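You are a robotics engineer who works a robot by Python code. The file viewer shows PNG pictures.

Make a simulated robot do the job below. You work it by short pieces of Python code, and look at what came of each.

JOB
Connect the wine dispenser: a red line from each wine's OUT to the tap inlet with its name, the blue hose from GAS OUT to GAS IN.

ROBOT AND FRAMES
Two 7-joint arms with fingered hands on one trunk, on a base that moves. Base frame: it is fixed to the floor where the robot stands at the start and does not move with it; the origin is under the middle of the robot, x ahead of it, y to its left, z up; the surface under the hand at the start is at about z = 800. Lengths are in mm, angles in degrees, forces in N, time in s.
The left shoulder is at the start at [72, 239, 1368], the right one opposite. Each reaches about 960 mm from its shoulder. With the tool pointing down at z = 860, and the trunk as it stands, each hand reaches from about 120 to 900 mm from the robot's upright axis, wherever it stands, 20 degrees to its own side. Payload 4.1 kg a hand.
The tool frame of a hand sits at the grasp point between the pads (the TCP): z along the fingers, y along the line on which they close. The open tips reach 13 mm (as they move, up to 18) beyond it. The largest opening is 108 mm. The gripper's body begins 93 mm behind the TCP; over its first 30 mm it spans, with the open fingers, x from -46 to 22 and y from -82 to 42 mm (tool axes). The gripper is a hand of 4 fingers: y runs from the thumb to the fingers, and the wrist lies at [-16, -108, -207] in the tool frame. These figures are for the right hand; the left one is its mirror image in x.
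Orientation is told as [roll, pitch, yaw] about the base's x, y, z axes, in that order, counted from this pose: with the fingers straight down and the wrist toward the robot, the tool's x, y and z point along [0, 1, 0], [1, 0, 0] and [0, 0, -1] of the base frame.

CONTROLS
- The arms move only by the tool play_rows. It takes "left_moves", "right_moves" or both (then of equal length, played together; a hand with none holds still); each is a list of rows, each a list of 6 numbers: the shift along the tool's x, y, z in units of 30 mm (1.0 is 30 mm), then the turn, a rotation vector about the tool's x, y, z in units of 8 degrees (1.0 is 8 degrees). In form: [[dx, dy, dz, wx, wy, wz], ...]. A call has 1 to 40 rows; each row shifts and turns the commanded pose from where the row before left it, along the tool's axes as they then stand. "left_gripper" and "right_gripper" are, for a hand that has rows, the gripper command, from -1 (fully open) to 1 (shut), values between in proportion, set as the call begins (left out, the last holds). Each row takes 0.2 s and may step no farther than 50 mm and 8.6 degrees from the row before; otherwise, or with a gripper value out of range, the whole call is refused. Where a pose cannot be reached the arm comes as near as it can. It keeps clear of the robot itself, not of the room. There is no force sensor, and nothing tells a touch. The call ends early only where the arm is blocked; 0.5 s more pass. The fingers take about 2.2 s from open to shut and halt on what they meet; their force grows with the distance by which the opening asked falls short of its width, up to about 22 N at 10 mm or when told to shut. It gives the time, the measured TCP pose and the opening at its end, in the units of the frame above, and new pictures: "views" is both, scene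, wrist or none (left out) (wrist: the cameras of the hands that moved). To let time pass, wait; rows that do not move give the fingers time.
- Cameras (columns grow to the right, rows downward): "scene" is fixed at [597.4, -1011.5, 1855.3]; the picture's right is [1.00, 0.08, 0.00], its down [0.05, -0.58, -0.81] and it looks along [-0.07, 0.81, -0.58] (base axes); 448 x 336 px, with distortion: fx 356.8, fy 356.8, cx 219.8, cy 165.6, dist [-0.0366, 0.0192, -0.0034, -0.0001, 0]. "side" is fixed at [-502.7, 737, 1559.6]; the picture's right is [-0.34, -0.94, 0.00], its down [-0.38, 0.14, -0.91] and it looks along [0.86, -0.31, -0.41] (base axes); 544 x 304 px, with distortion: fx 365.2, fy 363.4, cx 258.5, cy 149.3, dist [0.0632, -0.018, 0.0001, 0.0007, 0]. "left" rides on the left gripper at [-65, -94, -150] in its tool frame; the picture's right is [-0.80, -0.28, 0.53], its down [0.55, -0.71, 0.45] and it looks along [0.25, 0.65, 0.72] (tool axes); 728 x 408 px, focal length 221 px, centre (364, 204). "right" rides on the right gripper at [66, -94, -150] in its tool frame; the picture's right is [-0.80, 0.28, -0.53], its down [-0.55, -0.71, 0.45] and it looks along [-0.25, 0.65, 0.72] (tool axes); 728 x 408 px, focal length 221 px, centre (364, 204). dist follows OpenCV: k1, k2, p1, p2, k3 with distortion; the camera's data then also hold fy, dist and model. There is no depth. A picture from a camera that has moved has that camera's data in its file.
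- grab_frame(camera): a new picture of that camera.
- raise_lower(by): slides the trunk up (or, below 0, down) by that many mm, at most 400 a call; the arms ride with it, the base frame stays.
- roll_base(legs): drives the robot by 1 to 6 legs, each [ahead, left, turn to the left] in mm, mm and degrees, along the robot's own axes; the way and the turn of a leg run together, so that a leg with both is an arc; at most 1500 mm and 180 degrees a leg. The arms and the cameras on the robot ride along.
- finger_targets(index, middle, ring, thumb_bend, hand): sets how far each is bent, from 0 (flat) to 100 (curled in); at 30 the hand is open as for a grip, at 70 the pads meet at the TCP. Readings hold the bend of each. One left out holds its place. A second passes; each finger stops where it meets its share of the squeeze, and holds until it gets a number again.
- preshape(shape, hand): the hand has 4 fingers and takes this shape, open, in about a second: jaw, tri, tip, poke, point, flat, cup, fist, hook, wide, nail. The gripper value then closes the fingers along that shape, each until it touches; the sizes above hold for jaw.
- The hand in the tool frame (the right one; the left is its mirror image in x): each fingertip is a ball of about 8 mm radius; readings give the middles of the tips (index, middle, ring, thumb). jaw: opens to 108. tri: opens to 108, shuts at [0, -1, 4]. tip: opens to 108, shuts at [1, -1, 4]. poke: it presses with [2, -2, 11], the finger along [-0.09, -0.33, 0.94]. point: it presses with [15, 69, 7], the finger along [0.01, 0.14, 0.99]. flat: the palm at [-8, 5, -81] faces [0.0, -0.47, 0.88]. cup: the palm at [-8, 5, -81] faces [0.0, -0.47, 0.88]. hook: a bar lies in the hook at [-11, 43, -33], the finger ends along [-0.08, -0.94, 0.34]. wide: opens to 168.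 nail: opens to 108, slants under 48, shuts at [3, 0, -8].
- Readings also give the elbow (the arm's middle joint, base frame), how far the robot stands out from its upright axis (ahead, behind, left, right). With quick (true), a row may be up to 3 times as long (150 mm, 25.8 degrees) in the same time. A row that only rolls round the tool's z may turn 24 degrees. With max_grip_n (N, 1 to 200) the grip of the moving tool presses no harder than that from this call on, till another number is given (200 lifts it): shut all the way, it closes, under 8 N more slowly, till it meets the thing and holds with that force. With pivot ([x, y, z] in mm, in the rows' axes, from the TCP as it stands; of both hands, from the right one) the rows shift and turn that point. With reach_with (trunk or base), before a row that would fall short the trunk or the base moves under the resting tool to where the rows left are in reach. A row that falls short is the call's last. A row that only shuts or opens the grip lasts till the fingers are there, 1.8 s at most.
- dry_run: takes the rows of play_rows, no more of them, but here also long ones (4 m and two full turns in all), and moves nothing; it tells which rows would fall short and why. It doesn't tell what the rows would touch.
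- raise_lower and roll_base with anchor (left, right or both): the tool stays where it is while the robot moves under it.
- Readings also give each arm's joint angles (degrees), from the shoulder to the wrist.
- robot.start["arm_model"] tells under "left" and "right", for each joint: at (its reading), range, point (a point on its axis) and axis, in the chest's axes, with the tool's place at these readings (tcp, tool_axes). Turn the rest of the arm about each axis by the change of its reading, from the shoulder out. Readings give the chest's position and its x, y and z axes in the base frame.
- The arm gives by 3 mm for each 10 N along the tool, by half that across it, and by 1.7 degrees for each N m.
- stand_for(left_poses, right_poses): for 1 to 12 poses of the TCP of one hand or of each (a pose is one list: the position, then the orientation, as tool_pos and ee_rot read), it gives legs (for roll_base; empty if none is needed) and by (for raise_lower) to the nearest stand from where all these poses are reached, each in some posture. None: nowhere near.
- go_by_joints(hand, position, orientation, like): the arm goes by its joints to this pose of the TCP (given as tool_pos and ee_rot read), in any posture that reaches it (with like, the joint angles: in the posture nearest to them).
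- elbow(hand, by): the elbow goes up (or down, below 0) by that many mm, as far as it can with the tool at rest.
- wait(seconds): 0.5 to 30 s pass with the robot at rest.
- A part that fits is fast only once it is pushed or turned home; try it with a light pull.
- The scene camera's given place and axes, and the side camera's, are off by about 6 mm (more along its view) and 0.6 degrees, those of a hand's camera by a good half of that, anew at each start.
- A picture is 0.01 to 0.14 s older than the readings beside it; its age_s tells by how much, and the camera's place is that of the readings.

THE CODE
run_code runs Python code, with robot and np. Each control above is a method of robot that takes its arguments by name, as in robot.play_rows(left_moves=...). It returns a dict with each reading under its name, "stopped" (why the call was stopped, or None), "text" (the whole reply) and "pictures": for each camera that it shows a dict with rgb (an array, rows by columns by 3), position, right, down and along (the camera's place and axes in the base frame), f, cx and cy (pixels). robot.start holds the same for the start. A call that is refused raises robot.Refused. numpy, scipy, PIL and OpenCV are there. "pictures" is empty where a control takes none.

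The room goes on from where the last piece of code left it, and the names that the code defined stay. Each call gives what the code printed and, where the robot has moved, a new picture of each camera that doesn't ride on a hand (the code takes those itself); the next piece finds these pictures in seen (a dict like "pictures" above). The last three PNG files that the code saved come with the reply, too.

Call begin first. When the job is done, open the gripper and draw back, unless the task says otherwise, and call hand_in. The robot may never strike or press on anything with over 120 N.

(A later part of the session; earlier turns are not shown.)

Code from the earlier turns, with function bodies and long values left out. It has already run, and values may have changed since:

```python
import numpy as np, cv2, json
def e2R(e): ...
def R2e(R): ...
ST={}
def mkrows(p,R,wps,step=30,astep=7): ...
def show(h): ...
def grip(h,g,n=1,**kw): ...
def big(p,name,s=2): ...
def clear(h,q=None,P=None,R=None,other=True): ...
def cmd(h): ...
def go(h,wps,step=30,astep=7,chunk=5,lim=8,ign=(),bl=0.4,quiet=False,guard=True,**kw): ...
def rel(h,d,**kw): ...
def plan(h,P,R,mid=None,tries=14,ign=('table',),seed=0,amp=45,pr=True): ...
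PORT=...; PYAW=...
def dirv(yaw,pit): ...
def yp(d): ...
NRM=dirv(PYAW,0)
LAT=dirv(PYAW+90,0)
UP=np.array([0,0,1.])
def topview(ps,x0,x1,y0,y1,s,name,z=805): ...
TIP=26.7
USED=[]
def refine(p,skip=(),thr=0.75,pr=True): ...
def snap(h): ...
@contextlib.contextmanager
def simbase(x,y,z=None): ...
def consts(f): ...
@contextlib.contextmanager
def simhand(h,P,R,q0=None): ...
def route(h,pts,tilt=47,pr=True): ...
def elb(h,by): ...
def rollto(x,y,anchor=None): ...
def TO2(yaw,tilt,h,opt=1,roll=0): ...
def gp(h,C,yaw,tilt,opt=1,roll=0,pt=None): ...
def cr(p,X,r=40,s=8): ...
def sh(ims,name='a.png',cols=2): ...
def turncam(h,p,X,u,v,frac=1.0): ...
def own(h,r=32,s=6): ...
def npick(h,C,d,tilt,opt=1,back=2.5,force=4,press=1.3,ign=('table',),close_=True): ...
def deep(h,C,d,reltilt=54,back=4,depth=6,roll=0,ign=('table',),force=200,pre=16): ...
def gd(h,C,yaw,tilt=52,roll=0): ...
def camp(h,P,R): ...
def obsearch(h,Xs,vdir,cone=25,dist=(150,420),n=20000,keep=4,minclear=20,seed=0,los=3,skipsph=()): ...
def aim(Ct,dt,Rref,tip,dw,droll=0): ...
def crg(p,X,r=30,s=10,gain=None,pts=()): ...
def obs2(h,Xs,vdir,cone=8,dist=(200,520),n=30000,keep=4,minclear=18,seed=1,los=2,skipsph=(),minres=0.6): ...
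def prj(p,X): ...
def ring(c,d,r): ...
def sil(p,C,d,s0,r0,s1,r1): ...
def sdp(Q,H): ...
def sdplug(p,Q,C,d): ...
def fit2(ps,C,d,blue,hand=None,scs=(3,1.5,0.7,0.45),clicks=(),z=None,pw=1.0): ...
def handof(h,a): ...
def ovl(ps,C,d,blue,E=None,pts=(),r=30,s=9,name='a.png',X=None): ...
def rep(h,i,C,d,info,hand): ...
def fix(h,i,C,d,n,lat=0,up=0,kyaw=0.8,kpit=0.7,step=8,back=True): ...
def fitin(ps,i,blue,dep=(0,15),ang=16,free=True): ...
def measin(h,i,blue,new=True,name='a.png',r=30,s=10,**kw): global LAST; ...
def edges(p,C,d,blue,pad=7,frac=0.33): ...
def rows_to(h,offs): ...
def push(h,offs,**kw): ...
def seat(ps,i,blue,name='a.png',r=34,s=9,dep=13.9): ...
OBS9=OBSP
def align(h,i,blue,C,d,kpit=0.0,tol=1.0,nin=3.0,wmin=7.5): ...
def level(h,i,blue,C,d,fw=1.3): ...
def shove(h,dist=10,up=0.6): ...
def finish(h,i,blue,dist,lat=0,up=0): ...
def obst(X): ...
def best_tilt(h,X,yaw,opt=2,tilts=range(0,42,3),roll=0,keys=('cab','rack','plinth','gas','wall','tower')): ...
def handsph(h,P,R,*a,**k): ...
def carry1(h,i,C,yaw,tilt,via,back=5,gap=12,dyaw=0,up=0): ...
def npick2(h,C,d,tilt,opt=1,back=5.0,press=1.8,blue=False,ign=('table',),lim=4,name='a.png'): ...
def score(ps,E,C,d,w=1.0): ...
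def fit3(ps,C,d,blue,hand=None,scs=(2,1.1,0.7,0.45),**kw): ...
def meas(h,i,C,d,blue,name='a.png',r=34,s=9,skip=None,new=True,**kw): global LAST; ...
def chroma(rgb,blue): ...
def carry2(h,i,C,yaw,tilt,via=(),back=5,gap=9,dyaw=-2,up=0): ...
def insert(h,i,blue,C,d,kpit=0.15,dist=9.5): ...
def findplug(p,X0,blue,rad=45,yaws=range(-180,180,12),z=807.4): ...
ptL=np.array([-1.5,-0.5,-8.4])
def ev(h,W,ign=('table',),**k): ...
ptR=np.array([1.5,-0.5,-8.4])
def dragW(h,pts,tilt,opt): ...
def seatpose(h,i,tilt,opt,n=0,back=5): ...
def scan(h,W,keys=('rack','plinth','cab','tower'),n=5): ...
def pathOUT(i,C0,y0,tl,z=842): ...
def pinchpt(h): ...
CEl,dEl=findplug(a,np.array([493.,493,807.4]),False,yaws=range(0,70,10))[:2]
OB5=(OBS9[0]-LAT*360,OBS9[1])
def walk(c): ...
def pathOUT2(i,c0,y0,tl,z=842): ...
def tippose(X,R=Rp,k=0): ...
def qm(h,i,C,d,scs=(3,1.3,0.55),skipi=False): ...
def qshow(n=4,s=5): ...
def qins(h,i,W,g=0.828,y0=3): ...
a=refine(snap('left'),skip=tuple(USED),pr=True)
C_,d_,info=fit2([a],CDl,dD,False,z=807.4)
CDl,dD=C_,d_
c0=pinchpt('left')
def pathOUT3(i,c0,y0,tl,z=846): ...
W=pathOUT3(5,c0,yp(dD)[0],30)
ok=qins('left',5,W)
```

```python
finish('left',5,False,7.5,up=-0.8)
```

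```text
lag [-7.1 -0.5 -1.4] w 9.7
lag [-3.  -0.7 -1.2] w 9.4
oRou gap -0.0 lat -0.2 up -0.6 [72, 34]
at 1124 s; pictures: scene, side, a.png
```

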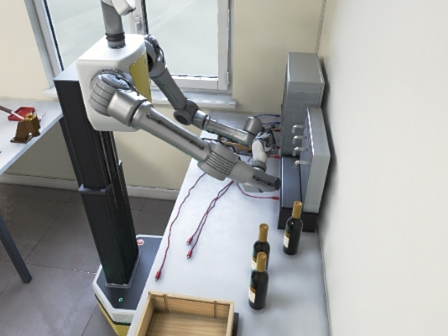

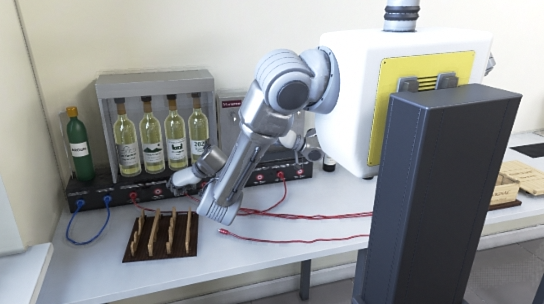

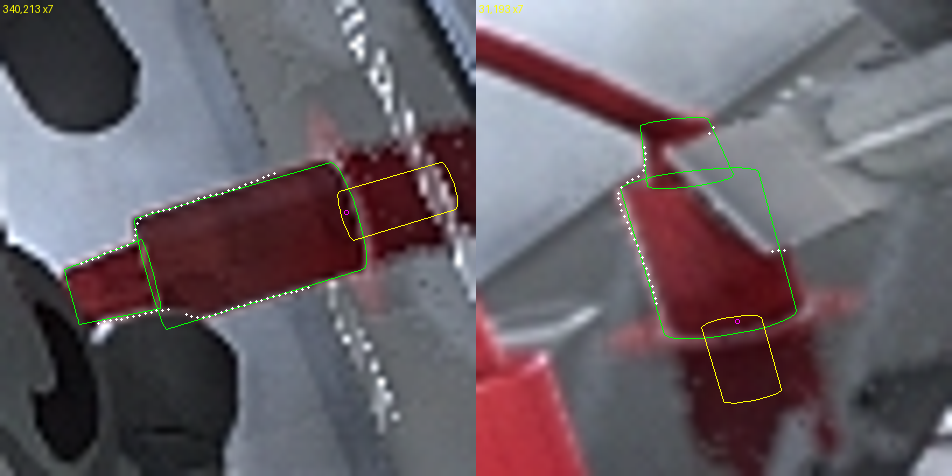

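```python
USED.append(5)
rel('left',UP*50-NRM*30,ign=('table','plinth'),quiet=True)
P,R=gp('left',CEl+UP*2,33,31,2,pt=ptL)
W=[(np.array([640.,520,900]),gp('left',CEl,10,30,2)[1]),(P+UP*35-dEl*40,R)]
print(ev('left',W))
go('left',W,quiet=True,ign=('table',)); show('left')
a=refine(snap('left'),skip=tuple(USED),pr=True)
topview([a],400,800,350,750,2.2,'b.png',z=805)
C_,d_,info=fit2([a],CEl,dEl,False,z=807.4); print(C_,yp(d_),info['n'])
assert info['n'][0]>60
CEl,dEl=C_,d_
npick2('left',CEl,dirv(min(41,yp(dEl)[0]),0),30,opt=2,back=5,press=3.5); show('left')
```

```text
err 0 marg 8 clear 56 ('rack', 14, 2) q [ -10.    1.  -31.   97.  -47. -107.  155.] elb [ 113.  426. 1008.]
left [467.4 472.8 835.9] [-31.    0.1 122.6] w 27.8 elb [ 103.5  425.3 1009.7] q [ -11.3    0.8  -31.1   97.3  -47.9 -106.4  155.1] t 1129.6
refine left ports [6] marks 0 e [ 0.1 -0.   0.1  0.  -0.  -0. ] med res 0.00 px
[496.3 498.4 807.4] [44.2 -0.6] [92]
off [ 0.6 -1.2  0. ] lag z 1.5 mid z 809.7 ax 5.0 lat -1.0 yaw 1.8 map ax 4.9 lat -1.0 [94]
left [495.8 499.7 802.8] [-30.3  -0.5 131.3] w 28.3 elb [ 153.3  416.5 1004.2] q [  -4.6   -1.2  -23.8   85.9  -43.8 -105.5  161. ] t 1132.1
at 1132 s; pictures: scene, side, b.png, a.png
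```

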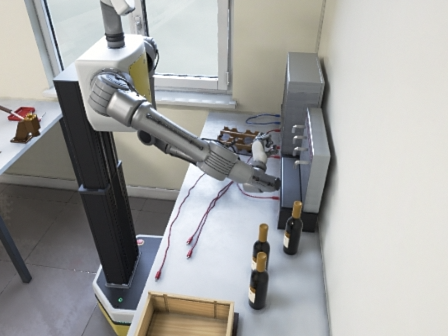

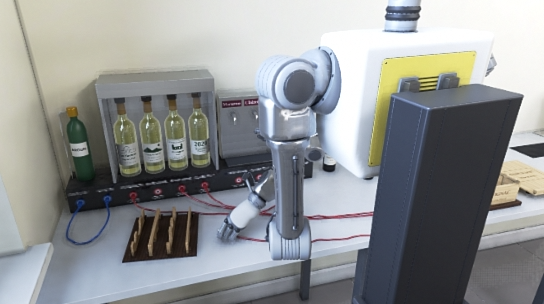

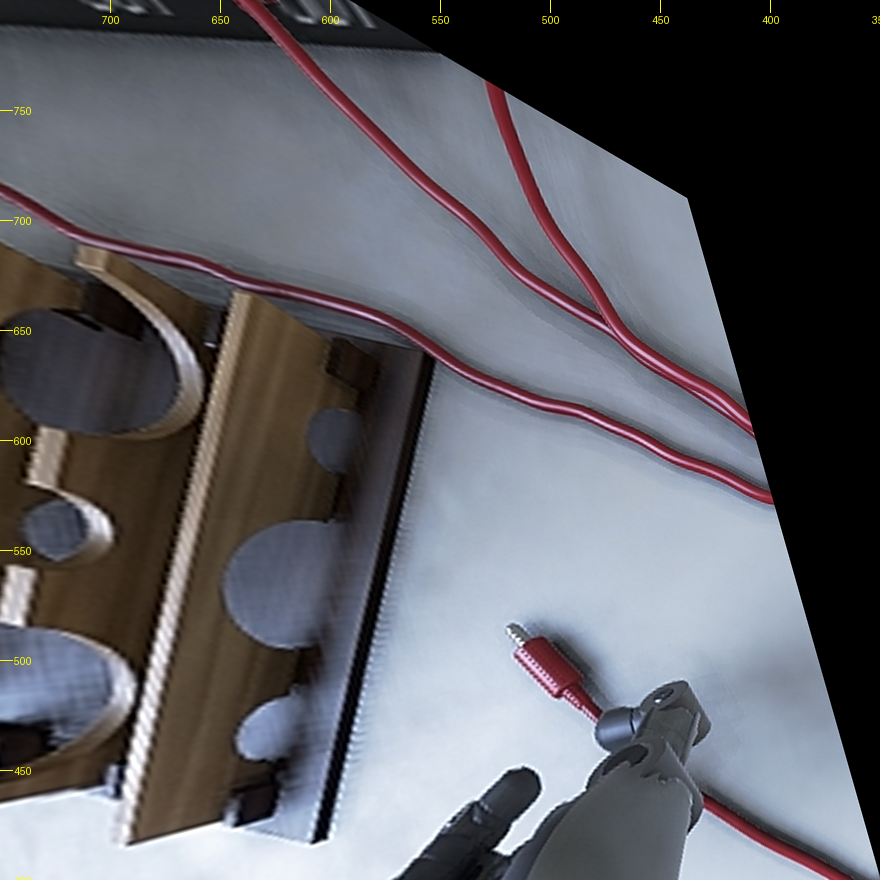

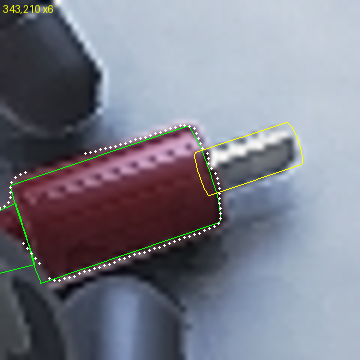

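```python
c0=pinchpt('left')
pts=[((c0[0]+1,c0[1],823),41),((600,485,840),32),((680,512,850),24),((715,580,858),16),((734,645,852),6)]
W=dragW('left',pts,30,2)+[seatpose('left',6,30,2,n=-9)]
OB6=(OBS9[0]-LAT*270,OBS9[1])
print(scan('left',W)); print(ev('right',[OB6]))
with simhand('right',OB6[0],OB6[1]):
    print(ev('left',W)); print(ev('left',W,ign=('table','rack','plinth','cab')))
print(len(mkrows(*cmd('left'),W,24,7)[0]))
```

```text
{'plinth': (32, 14, (750, 684)), 'cab': (32, 0, (718, 581)), 'tower': (87, 0, (682, 514)), 'rack': (14, 12, (737, 646))}
err 0 marg 22 clear 61 ('tower', 15, 2) q [  63.   12. -100.   45. -118.  -66.  150.] elb [ 511.  -24. 1212.]
err 0 marg 10 clear -1 ('other', 37, 7) q [ 16.  26. -21.  67. -17. -61. 126.] elb [ 296.  587. 1065.]
err 0 marg 10 clear -1 ('other', 37, 7) q [ 16.  26. -21.  67. -17. -61. 126.] elb [ 296.  587. 1065.]
19
at 1132 s; pictures: none, as the robot has not moved
```

```python
OB6=(OB5[0]+LAT*40+UP*12,OB5[1])
print(ev('right',[OB6]))
with simhand('right',OB6[0],OB6[1]):
    print(ev('left',W,ign=('table','rack','plinth','cab')))
go('right',[OB6],quiet=True)
b=refine(snap('right'),skip=tuple(USED),pr=True)
dn=dirv(PYAW,0)
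ovl([b],PORT[6]-NRM*3-dn*TIP,dn,False,r=60,s=8)
```

```text
err 0 marg 24 clear 61 ('tower', 15, 1) q [  63.   20. -100.   54. -117.  -67.  148.] elb [ 518.  -76. 1228.]
err 0 marg 10 clear 34 ('other', 37, 7) q [ 16.  26. -21.  67. -17. -61. 126.] elb [ 296.  587. 1065.]
refine right ports [6] marks 5 e [-0.5  0.9  0.  -0.2  0.  -0.1] med res 0.06 px
at 1133 s; pictures: scene, side, a.png
```

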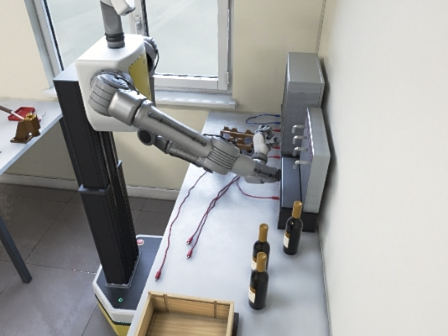

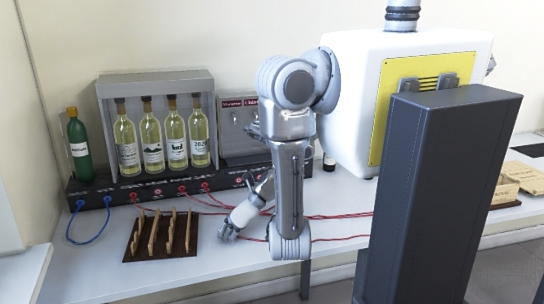

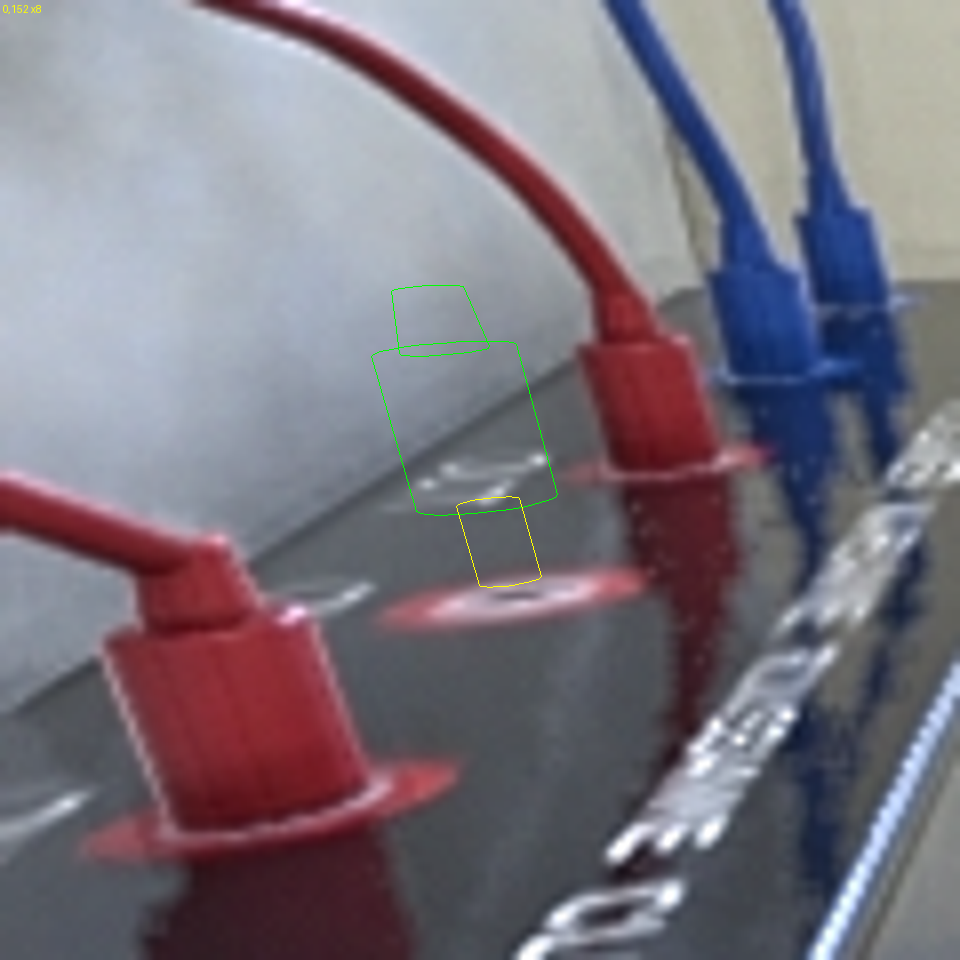

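```python
grip('left',0.828,max_grip_n=200)
go('left',W,ign=('table',),chunk=40,step=32,astep=8,lim=2,quiet=True,guard=False)
ok=qins('left',6,None,y0=5); print(ok)
```

```text
t 1137.4 w 10.8 tip n -10.3 lat -0.8 up -3.2 | yaw 4.7 pit 4.7 | off ax 4.8 lat -0.8 up -1.4 [77, 39] [ 0.2 -0.1]
t 1138.3 w 11.1 tip n -1.9 lat 2.8 up -0.3 | yaw 4.5 pit 5.7 | off ax 5.0 lat 0.2 up -1.6 [81, 40] [ 0.2 -0.1]
lag [-0.7  1.2 -4. ] w 11.2
t 1139.5 w 11.2 tip n 3.5 lat -0.6 up 1.0 | yaw 2.7 pit 8.0 | off ax 4.4 lat 0.3 up -1.8 [77, 40] [ 0.2 -0. ]
lag [-1.5  1.4 -2.4] w 10.4
lag [-3.6 -0.2 -1.7] w 9.6
True
at 1143 s; pictures: scene, side, t.png, a.png
```

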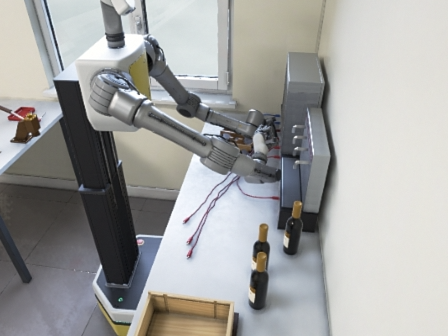

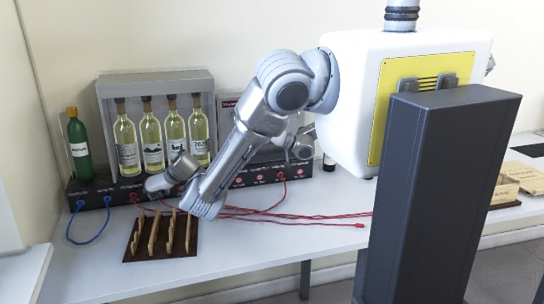

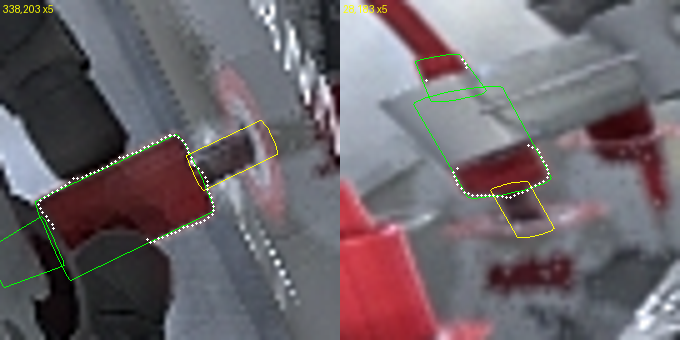

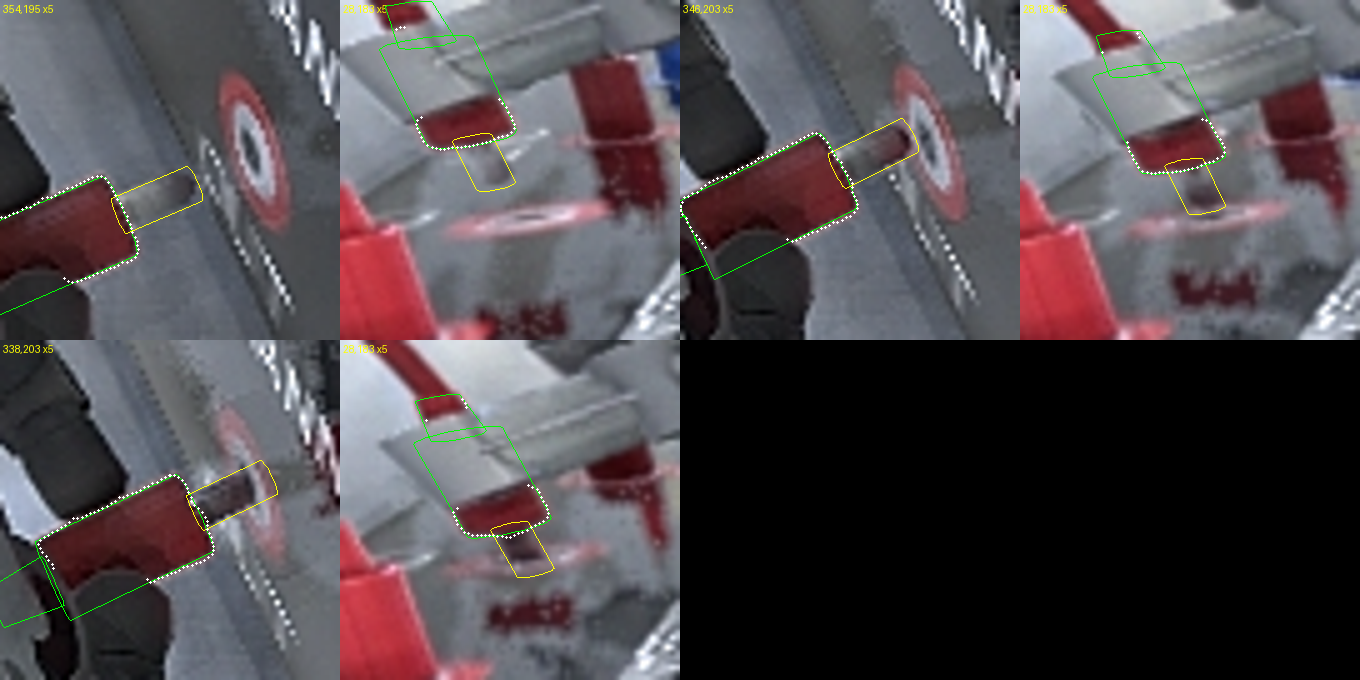

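```python
C1,d1,e=measin('left',6,False,dep=(3,14),ang=10,name='a.png')
```

```text
t 1142.8 w 9.6 tip n 8.7 lat -0.3 up 0.6 | yaw 0.8 pit -0.8 | off ax 2.6 lat -0.4 up -3.4 [55, 41] [0.4 0.2]
at 1143 s; pictures: a.png
```

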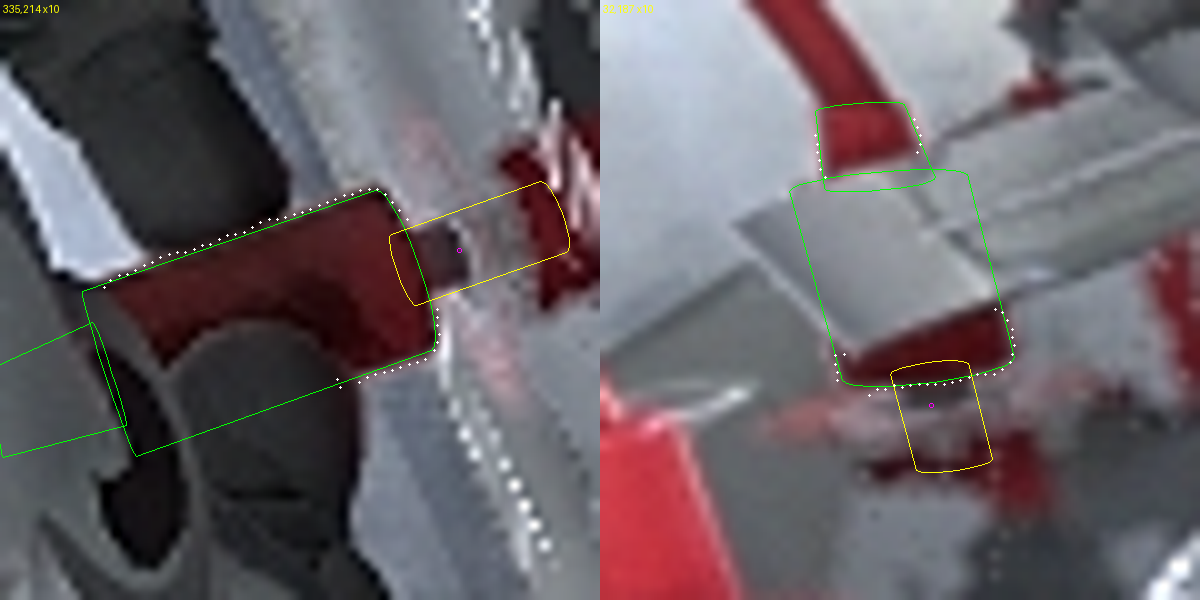

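```python
finish('left',6,False,7.5,up=-0.6)
```

```text
lag [-4.8  2.1 -2.1] w 10.3
lag [-2.1  1.9 -2.1] w 10.0
oMar gap -1.2 lat -0.4 up 0.3 [66, 34]
at 1148 s; pictures: scene, side, a.png
```

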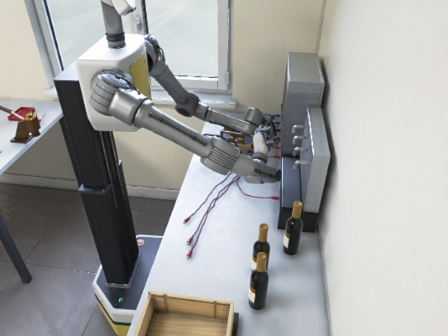

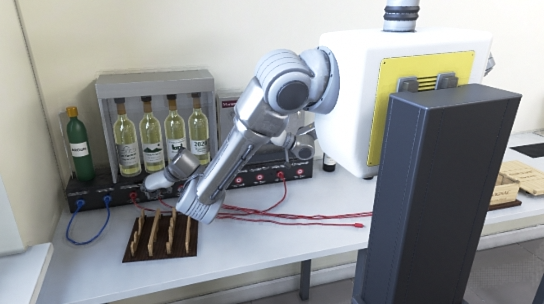

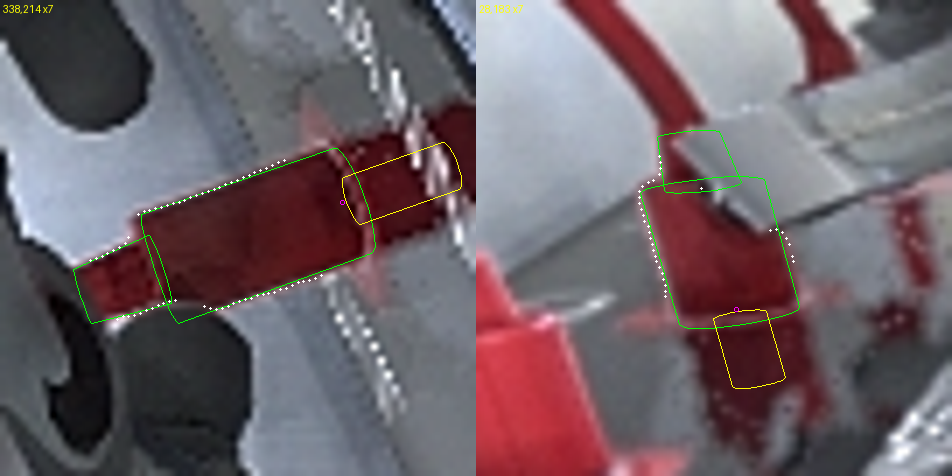

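```python
USED.append(6)
rel('left',UP*55-NRM*25,ign=('table','plinth'),quiet=True)
go('right',[(OB5[0]+np.array([-90,-120,30]),OB5[1])],quiet=True)
go('left',[(np.array([600.,600,980]),cmd('left')[1])],quiet=True)
a=refine(snap('left'),skip=tuple(USED),pr=True)
topview([a],400,850,300,800,2,'b.png',z=805)
rollto(0,170)
show('right')
for sd in range(4):
    W=plan('right',np.array([430.,40,1000]),e2R([-10,-10,0]),tries=14,seed=sd,pr=False)
    print(sd,ev('right',W))
```

```text
refine left ports [] marks 10 e [ 0.1  0.2 -1.5  0.1  0.1 -0. ] med res 0.04 px
base None [3.2, 170.4, 0.1] [6.4, 172.2, 1388.1]
right [ 547.6  148.3 1084.2] [-89.8 -44.9 135.5] w 28.5 elb [ 388.6 -267.8 1273.3] q [  60.6   45.6 -105.8   85.2 -119.   -71.3  137.2] t 1155.3
0 err 0 marg 10 clear 147 ('crate', 27, 16) q [  18.   32.  -69.  134.  -22. -105.   67.] elb [ 201. -243. 1069.]
1 err 0 marg 10 clear 147 ('crate', 27, 14) q [  17.   32.  -69.  134.  -22. -105.   67.] elb [ 199. -242. 1067.]
2 err 0 marg 9 clear 147 ('crate', 27, 17) q [  21.   34.  -73.  135.  -20. -106.   72.] elb [ 219. -252. 1082.]
3 err 0 marg 11 clear 154 ('crate', 27, 8) q [   9.   26.  -61.  133.  -27. -101.   56.] elb [ 151. -209. 1038.]
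at 1155 s; pictures: scene, side, b.png
```

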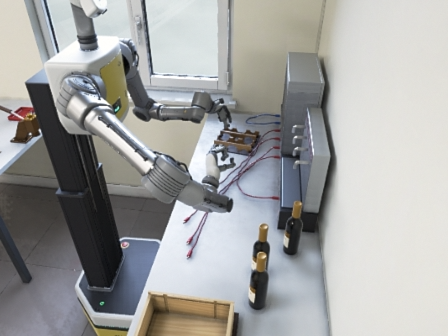

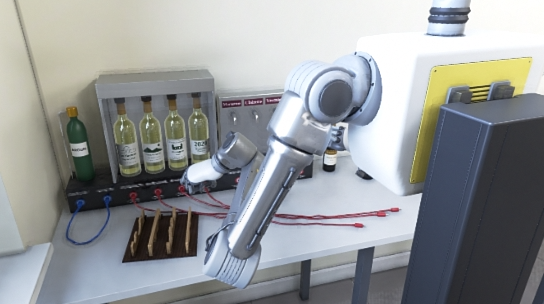

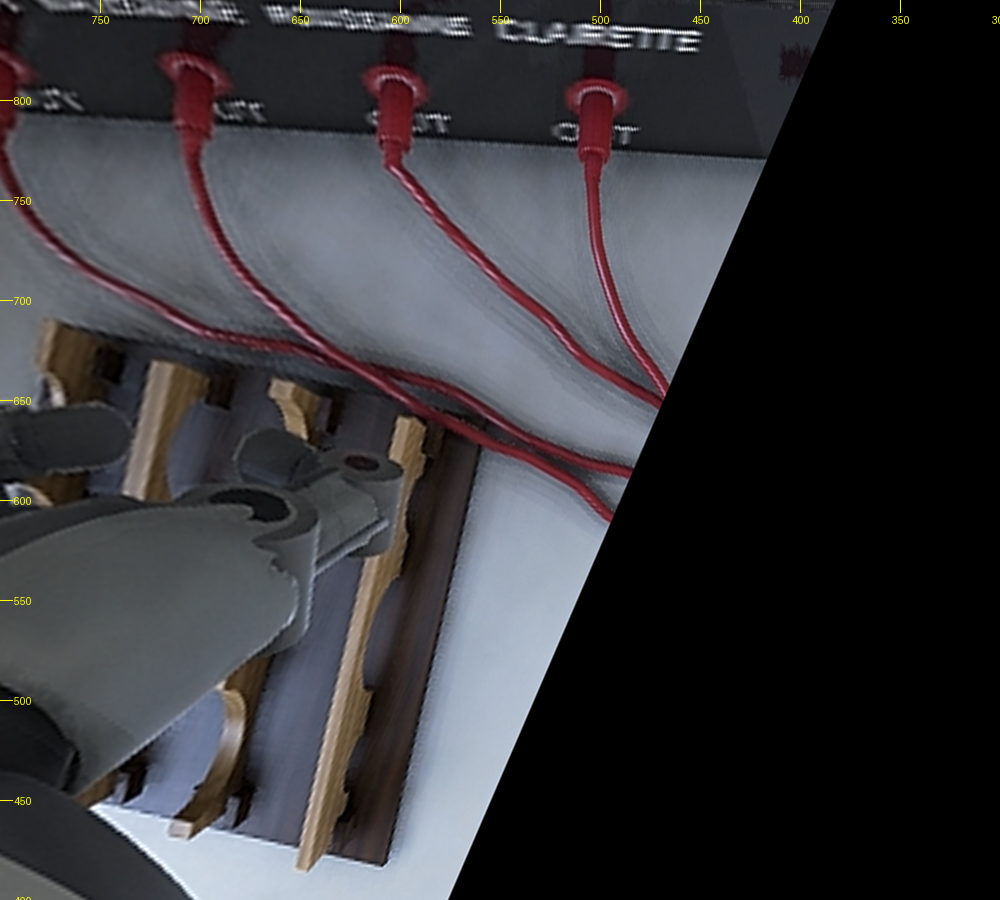

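```python
W=plan('right',np.array([430.,40,1000]),e2R([-10,-10,0]),tries=14,seed=0,pr=False)
go('right',W,quiet=True); show('right')
b=refine(snap('right'),skip=tuple(USED)); a=refine(snap('left'),skip=tuple(USED))
topview([b],280,830,-250,450,1.5,'b.png',z=805)
topview([a],280,830,100,800,1.5,'a.png',z=805)
```

```text
right [ 430.1   41.7 1000.5] [ -9.7 -10.   -0.2] w 28.5 elb [ 202.  -247.7 1073. ] q [  17.9   33.   -70.2  135.2  -21.6 -105.2   68.7] t 1160.7
refine right ports [0] marks 0 e [ 0.1  0.2  0.1  0.  -0.   0. ] med res 0.01 px
refine left ports [3] marks 9 e [-0.   0.3 -0.1  0.   0.  -0.2] med res 0.21 px
at 1161 s; pictures: scene, side, b.png, a.png
```

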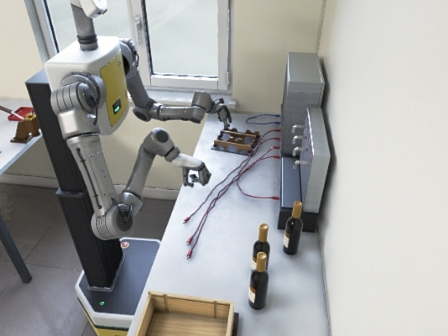

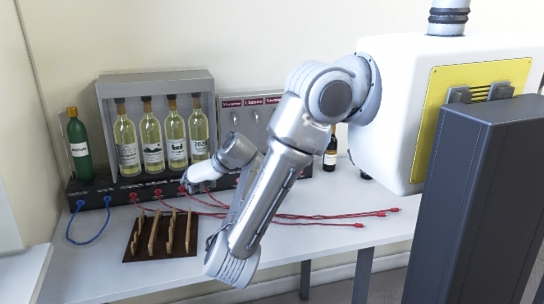

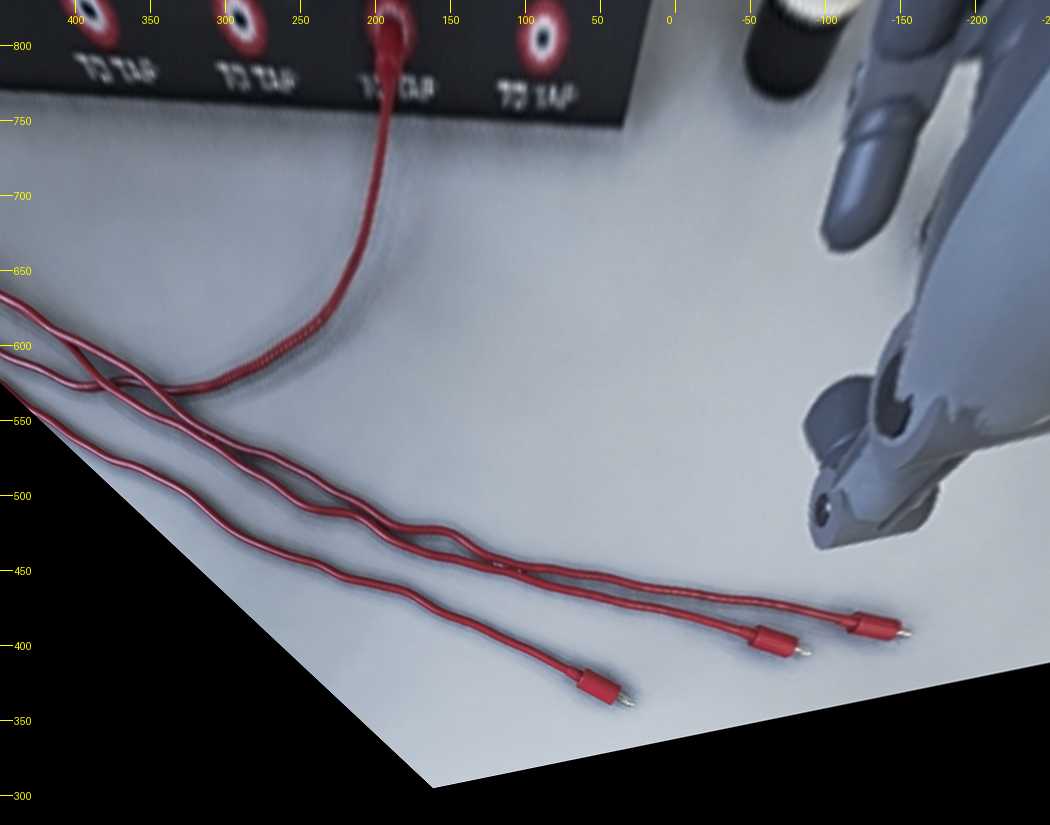

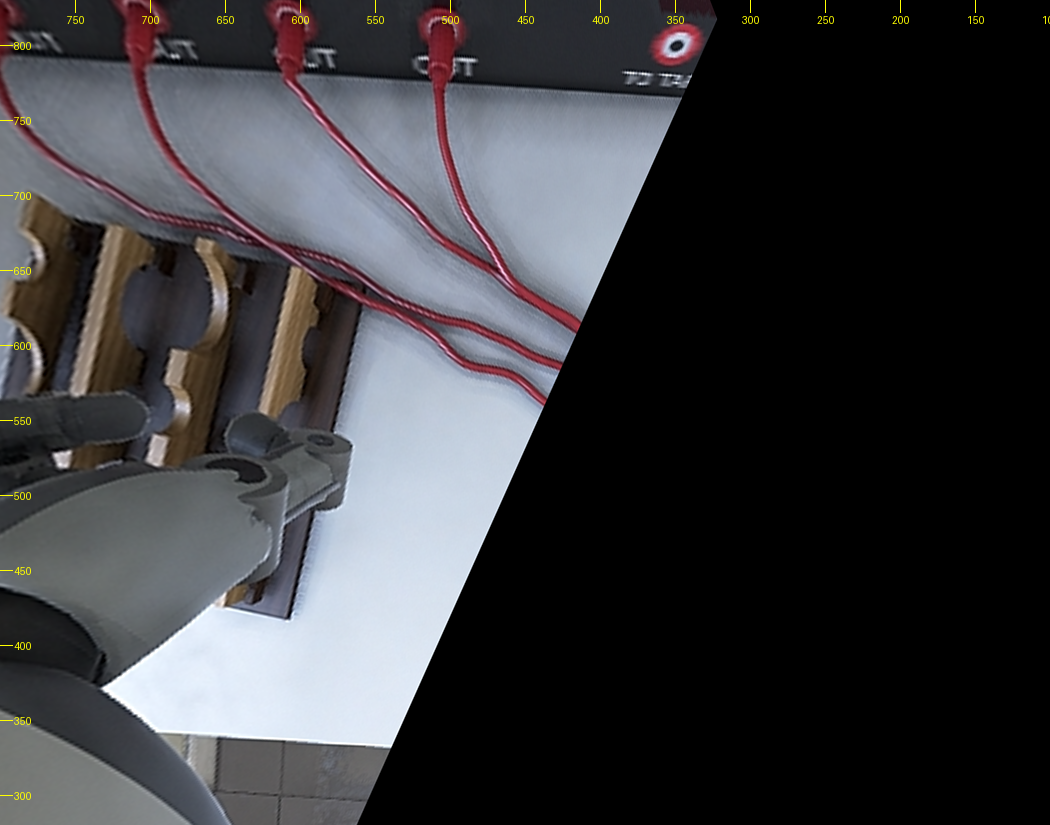

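```python
Mx=np.eye(3)-2*np.outer(LAT,LAT); Fx=np.diag([-1.,1,1])
def mirror(PR,i_from,i_to):
    P,R=PR; return (PORT[i_to]+Mx@(P-PORT[i_from]), Mx@R@Fx)
print(np.round(mirror(OB5,5,3)[0]),R2e(mirror(OB5,5,3)[1]))
qR2=np.array([17.,21,-31,74,-20,-74,135]); qLo_a=np.array([62.,24,-102,56,-118,-70,148]); qLo_b=np.array([23.,6,-30,61,-32,58,3])
for by in (350,420,500):
  with simbase(87,by,1390):
    for i in (0,2,3):
      S=seatpose('right',i,30,2,n=15); O=mirror(OB5,5,i)
      with simhand('right',*seatpose('right',i,30,2,n=-30),qR2):
        with simhand('left',O[0]-NRM*20,O[1],qLo_a):
          print(by,i,'R',ev('right',[S],ign=('table','plinth')))
          print('      La',ev('left',[O]))
        with simhand('left',O[0]-NRM*20,O[1],qLo_b):
          print('      Lb',ev('left',[O]))
```

```text
[ 745.  656. 1056.] [  90.   -44.9 -143.6]
350 0 R err 0 marg 28 clear 58 ('tower', 0, 1) q [ 21.   9. -34.  67. -27. -85. 143.] elb [ 321.   76. 1044.]
      La err 0 marg 9 clear 35 ('cab', 9, 0) q [  62.   34. -106.   51. -126.  -85.  163.] elb [ 501.  714. 1252.]
      Lb err 0 marg 40 clear 35 ('cab', 9, 0) q [ 26.  17. -29.  54. -27.  74.   9.] elb [ 356.  666. 1071.]
350 2 R err 0 marg 14 clear 58 ('tower', 0, 1) q [ 33.  -9. -40.  44. -29. -88. 155.] elb [ 367.  208. 1083.]
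      La err 8 marg 0 clear 30 ('cab', 15, 0) q [  65.   35. -147.   33.  -91. -115.  172.] elb [ 499.  729. 1263.]
      Lb err 0 marg 20 clear 30 ('cab', 15, 0) q [ 30.  28. -27.  38. -20.  95.  10.] elb [ 378.  733. 1111.]
350 3 R err 0 marg 0 clear 18 ('cab', 0, 1) q [ 51. -23. -57.   9.  -4. -77. 169.] elb [ 395.  318. 1168.]
      La err 32 marg 0 clear 30 ('cab', 15, 0) q [  64.   42. -145.   33.  -95. -115.  172.] elb [ 480.  774. 1274.]
      Lb err 0 marg 1 clear 30 ('cab', 15, 0) q [ 44.  34. -91.  17.  38. 114.  -0.] elb [ 428.  743. 1162.]
420 0 R err 0 marg 32 clear 58 ('tower', 0, 1) q [ 19.  15. -31.  70. -24. -81. 140.] elb [ 311.  103. 1046.]
      La err 0 marg 11 clear 35 ('cab', 9, 0) q [  63.   28. -105.   50. -124.  -80.  161.] elb [ 511.  744. 1244.]
      Lb err 0 marg 34 clear 35 ('cab', 9, 0) q [ 28.  11. -31.  53. -29.  69.   6.] elb [ 363.  696. 1067.]
420 2 R err 0 marg 21 clear 58 ('tower', 0, 1) q [ 28.  -2. -38.  55. -29. -88. 150.] elb [ 352.  224. 1062.]
      La err 0 marg 0 clear 30 ('cab', 15, 0) q [  60.   39. -106.   42. -128.  -96.  172.] elb [ 484.  820. 1252.]
      Lb err 0 marg 29 clear 30 ('cab', 15, 0) q [ 28.  24. -27.  46. -23.  86.  10.] elb [ 368.  781. 1093.]
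420 3 R err 0 marg 11 clear 18 ('cab', 0, 1) q [ 36. -12. -40.  38. -28. -87. 157.] elb [ 377.  298. 1097.]
      La err 14 marg 0 clear 30 ('cab', 15, 0) q [  65.   36. -147.   33.  -92. -115.  172.] elb [ 496.  808. 1265.]
      Lb err 0 marg 16 clear 30 ('cab', 15, 0) q [ 32.  28. -28.  32. -19.  99.  10.] elb [ 392.  801. 1121.]
500 0 R err 0 marg 34 clear 58 ('tower', 0, 1) q [ 18.  22. -28.  70. -20. -76. 138.] elb [ 302.  139. 1055.]
      La err 0 marg 12 clear 35 ('cab', 9, 0) q [  64.   19. -104.   45. -123.  -76.  160.] elb [ 515.  768. 1232.]
      Lb err 0 marg 27 clear 35 ('cab', 9, 0) q [ 30.   4. -33.  49. -29.  66.   3.] elb [ 373.  723. 1072.]
500 2 R err 0 marg 27 clear 58 ('tower', 0, 1) q [ 24.   6. -35.  63. -27. -86. 145.] elb [ 337.  248. 1051.]
      La err 0 marg 5 clear 30 ('cab', 15, 0) q [  62.   35. -106.   46. -126.  -88.  167.] elb [ 498.  869. 1251.]
      Lb err 0 marg 37 clear 30 ('cab', 15, 0) q [ 28.  19. -29.  50. -25.  78.   9.] elb [ 367.  826. 1080.]
500 3 R err 0 marg 20 clear 18 ('cab', 0, 1) q [ 30.  -3. -38.  52. -28. -87. 151.] elb [ 359.  313. 1067.]
      La err 0 marg 0 clear 30 ('cab', 15, 0) q [  63.   37. -120.   37. -115. -102.  172.] elb [ 496.  882. 1258.]
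      Lb err 0 marg 27 clear 30 ('cab', 15, 0) q [ 29.  24. -28.  43. -22.  88.  10.] elb [ 375.  861. 1099.]
at 1161 s; pictures: none, as the robot has not moved
```

```python
rollto(40,250)
b=refine(snap('right'),skip=tuple(USED))
CCr,dCr=findplug(b,np.array([411.,-135,807.4]),False,rad=20,yaws=range(-130,-70,10))[:2]
dC_=[((411,-130,809.5),-97),((415,-128,824),-95),((470,-105,828),-60),((545,-20,828),-25),((600,110,830),5),((632,225,832),20),((682,283,824),15),((684,285,811),15)]
W=dragW('right',dC_,20,1)
print(ev('right',[(W[0][0]+UP*35,W[0][1])]+W)); print(scan('right',W,keys=('plinth','tower','bot0','bot1','cab')))
dE_=[((372,55,809.5),-113),((376,56,824),-110),((440,70,830),-60),((520,150,832),-15),((610,290,834),15),((686,372,826),15),((688,374,811),15)]
W=dragW('right',dE_,20,1)
print(ev('right',[(W[0][0]+UP*35,W[0][1])]+W)); print(scan('right',W,keys=('plinth','tower','bot0','bot1','cab')))
```

```text
base None [38.9, 249.3, -0.0] [40.7, 250.5, 1388.6]
refine right ports [0, 2] marks 0 e [-0.6 -0.4 -0.  -0.1  0.1 -0. ] med res 0.04 px
plug [ 414.3 -117.3  807.4] [-102.2    0.5] [18]
err 0 marg 11 clear 56 ('plinth', 4, 37) q [  63.   15. -117.   45.    0.   24.   42.] elb [ 458.   -6. 1210.]
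{'bot0': (165, 2, (620, 169)), 'bot1': (134, 12, (473, -108)), 'plinth': (56, 4, (688, 287)), 'cab': (143, 12, (687, 286)), 'tower': (84, 2, (686, 285))}
err 0 marg 7 clear 58 ('plinth', 4, 35) q [  67.   -0. -136.   32.   27.   27.   38.] elb [ 446.   94. 1207.]
{'bot0': (244, 2, (614, 292)), 'bot1': (256, 2, (547, 185)), 'plinth': (58, 4, (692, 376)), 'cab': (84, 12, (690, 374)), 'tower': (85, 2, (690, 374))}
at 1162 s; pictures: scene, side, a.png
```

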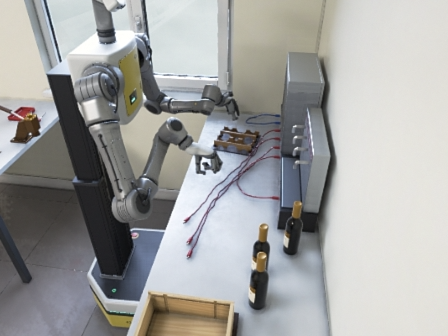

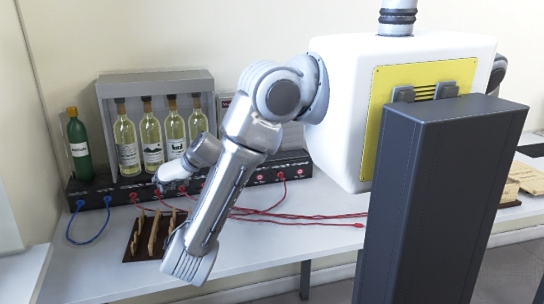

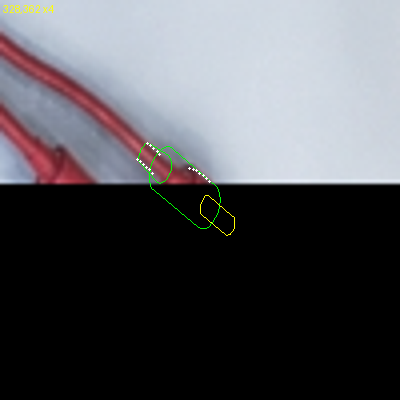

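```python
P,R=gp('right',np.array([411.,-130,809.5]),-97,20,1,pt=ptR)
W=[(P+UP*75,R)]; print(ev('right',W))
go('right',W,quiet=True)
b=refine(snap('right'),skip=tuple(USED),pr=False)
CCr,dCr,info=fit2([b],np.array([411.,-135,807.4]),dirv(-97,0),False,z=807.4); print(CCr,yp(dCr),info['n'])
assert info['n'][0]>50
npick2('right',CCr,dCr,20,opt=1,back=3,press=3); show('right')
```

```text
err 0 marg 9 clear 175 ('bot1', 10, 9) q [  0.  63. -62. 125. -15. -77.  79.] elb [ 121. -320. 1190.]
[ 413.  -130.   807.4] [-101.4   -1.2] [82]
off [-1.1  0.7 -0. ] lag z 1.1 mid z 810.0 ax 4.4 lat -0.7 yaw -0.8 map ax 3.0 lat -0.9 [72]
right [ 415.3 -131.6  802.7] [-20.   -0.1 -11.5] w 29.2 elb [ 118.9 -289.  1145.3] q [  0.   54.9 -63.1 110.8 -18.5 -73.2  83.3] t 1168.5
at 1168 s; pictures: scene, side, a.png
```

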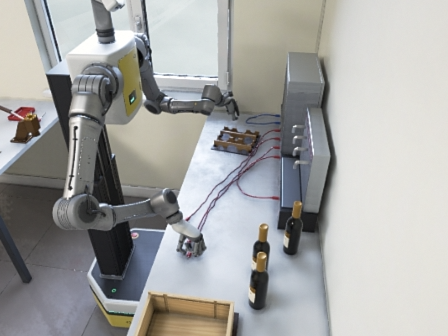

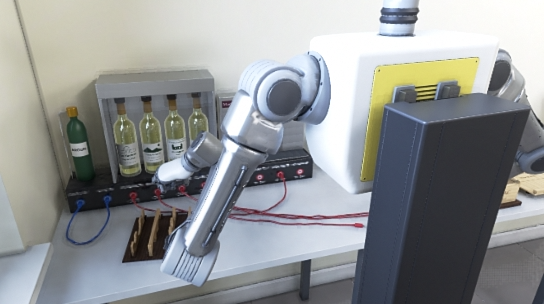

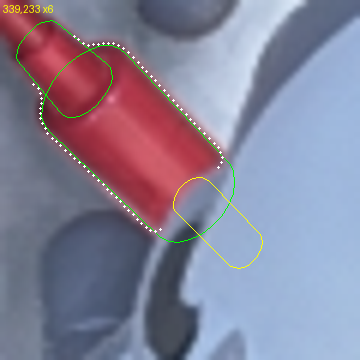

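```python
def drag(h,pts,tilt,opt,step=22,g=None):
    W=dragW(h,pts,tilt,opt); print(ev(h,W))
    if g is not None: grip(h,g,max_grip_n=200)
    go(h,W,ign=('table',),chunk=40,step=step,astep=7,lim=2,quiet=True,guard=False); print('w',ST[h+'_grip_width'],'t',ST['t'])
c0=pinchpt('right')
drag('right',[((c0[0]+2,c0[1],822),-99),((470,-108,824),-62),((540,-35,824),-28),((588,66,822),-5),((590,70,810),-5)],20,1,g=0.828)
b=refine(snap('right'),skip=tuple(USED),pr=False); big(b,'b.png',1)
```

```text
err 0 marg 32 clear 125 ('bot1', 36, 16) q [  47.   49. -100.   84.  -10.   -0.   40.] elb [ 364. -231. 1220.]
w 12.1 t 1173.6
at 1174 s; pictures: scene, side, b.png
```

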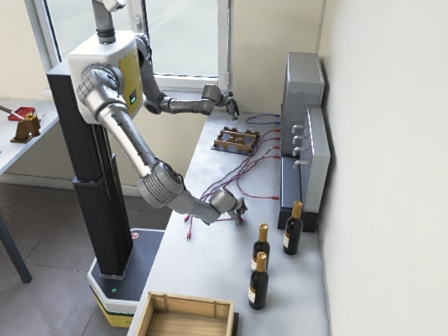

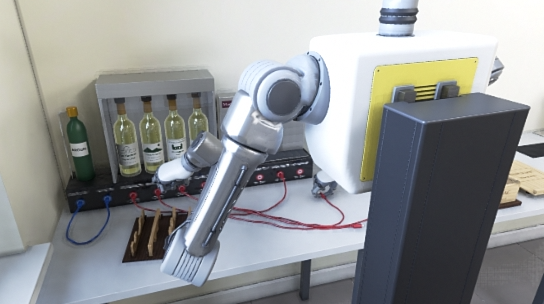

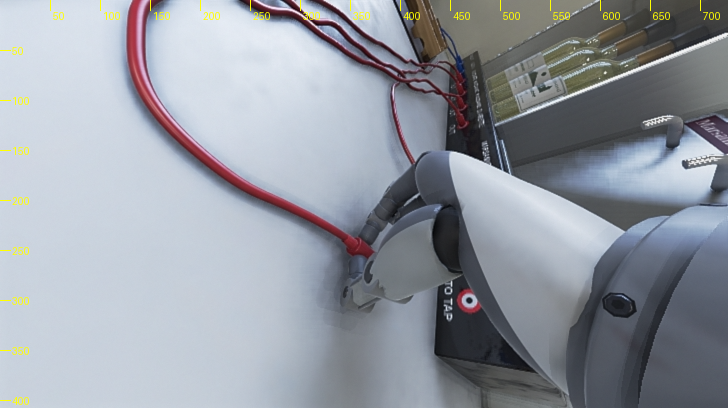

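```python
drag('right',[((592,74,824),-4),((612,160,830),8),((640,235,832),12),((686,280,824),5),((688,282,811),5)],20,1)
grip('right',0.48,max_grip_n=200)
rel('right',UP*45,ign=('table',),quiet=True)
W=[(np.array([480.,120,980]),e2R([-10,-10,20]))]; print(ev('right',W))
go('right',W,quiet=True); show('right')
b=refine(snap('right'),skip=tuple(USED)); a=refine(snap('left'),skip=tuple(USED))
topview([b],280,830,-200,500,1.5,'b.png',z=805)
```

```text
err 0 marg 32 clear 54 ('plinth', 13, 10) q [  62.   18. -115.   51.    0.   13.   48.] elb [ 458.  -19. 1211.]
w 11.8 t 1176.9
err 0 marg 9 clear 69 ('plinth', 12, 0) q [ 43.  51. -98. 135. -13. -84.  87.] elb [ 345. -243. 1211.]
right [478.  119.9 977.2] [-10.   -9.9  19.8] w 28.4 elb [ 347.4 -241.9 1218.5] q [  44.2   51.4 -100.   135.6  -14.   -84.3   89.4] t 1184.8
refine right ports [2] marks 0 e [ 0.1  0.6  0.3  0.1 -0.   0.1] med res 0.02 px
refine left ports [] marks 13 e [ 1.  -0.5 -1.4  0.   0.1  0.1] med res 0.13 px
at 1185 s; pictures: scene, side, b.png
```

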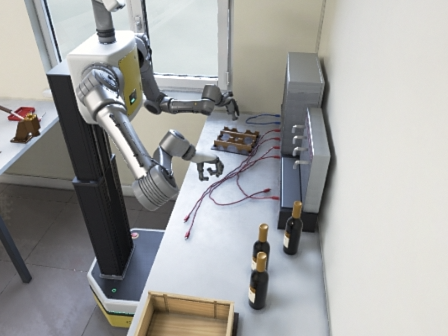

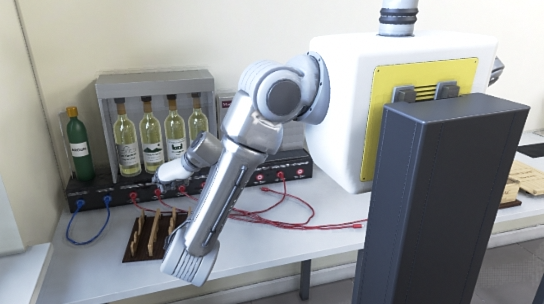

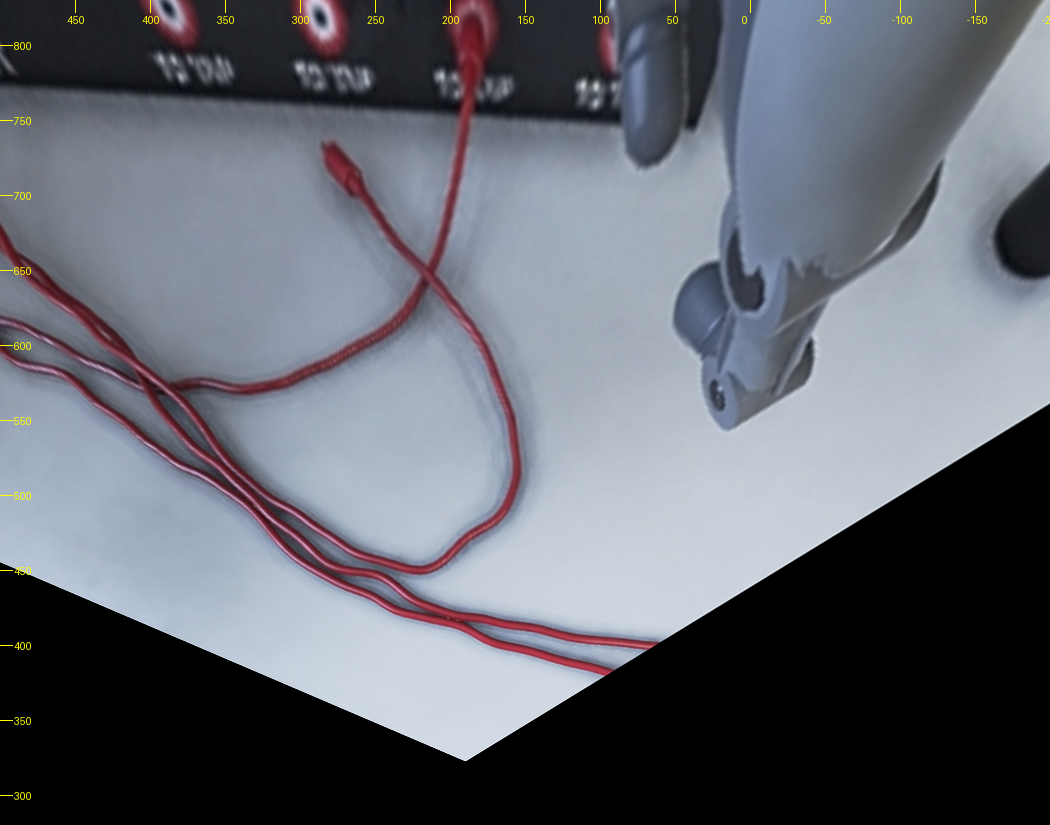

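```python
P,R=gp('right',np.array([400.,-45,809.5]),-97,20,1,pt=ptR)
W=[(P+UP*90,R)]; print(ev('right',W))
go('right',W,quiet=True)
b=refine(snap('right'),skip=tuple(USED),pr=False)
topview([b],280,630,-200,250,2,'b.png',z=805)
CDr,dDr=findplug(b,np.array([398.,-40,807.4]),False,rad=35,yaws=range(-130,-60,10))[:2]
```

```text
err 0 marg 9 clear 217 ('bot1', 12, 6) q [  31.   60. -100.  131.  -10.  -96.  101.] elb [ 267. -295. 1210.]
plug [388.7 -36.2 807.4] [-97.3  -1.5] [84]
at 1187 s; pictures: scene, side, b.png, a.png
```

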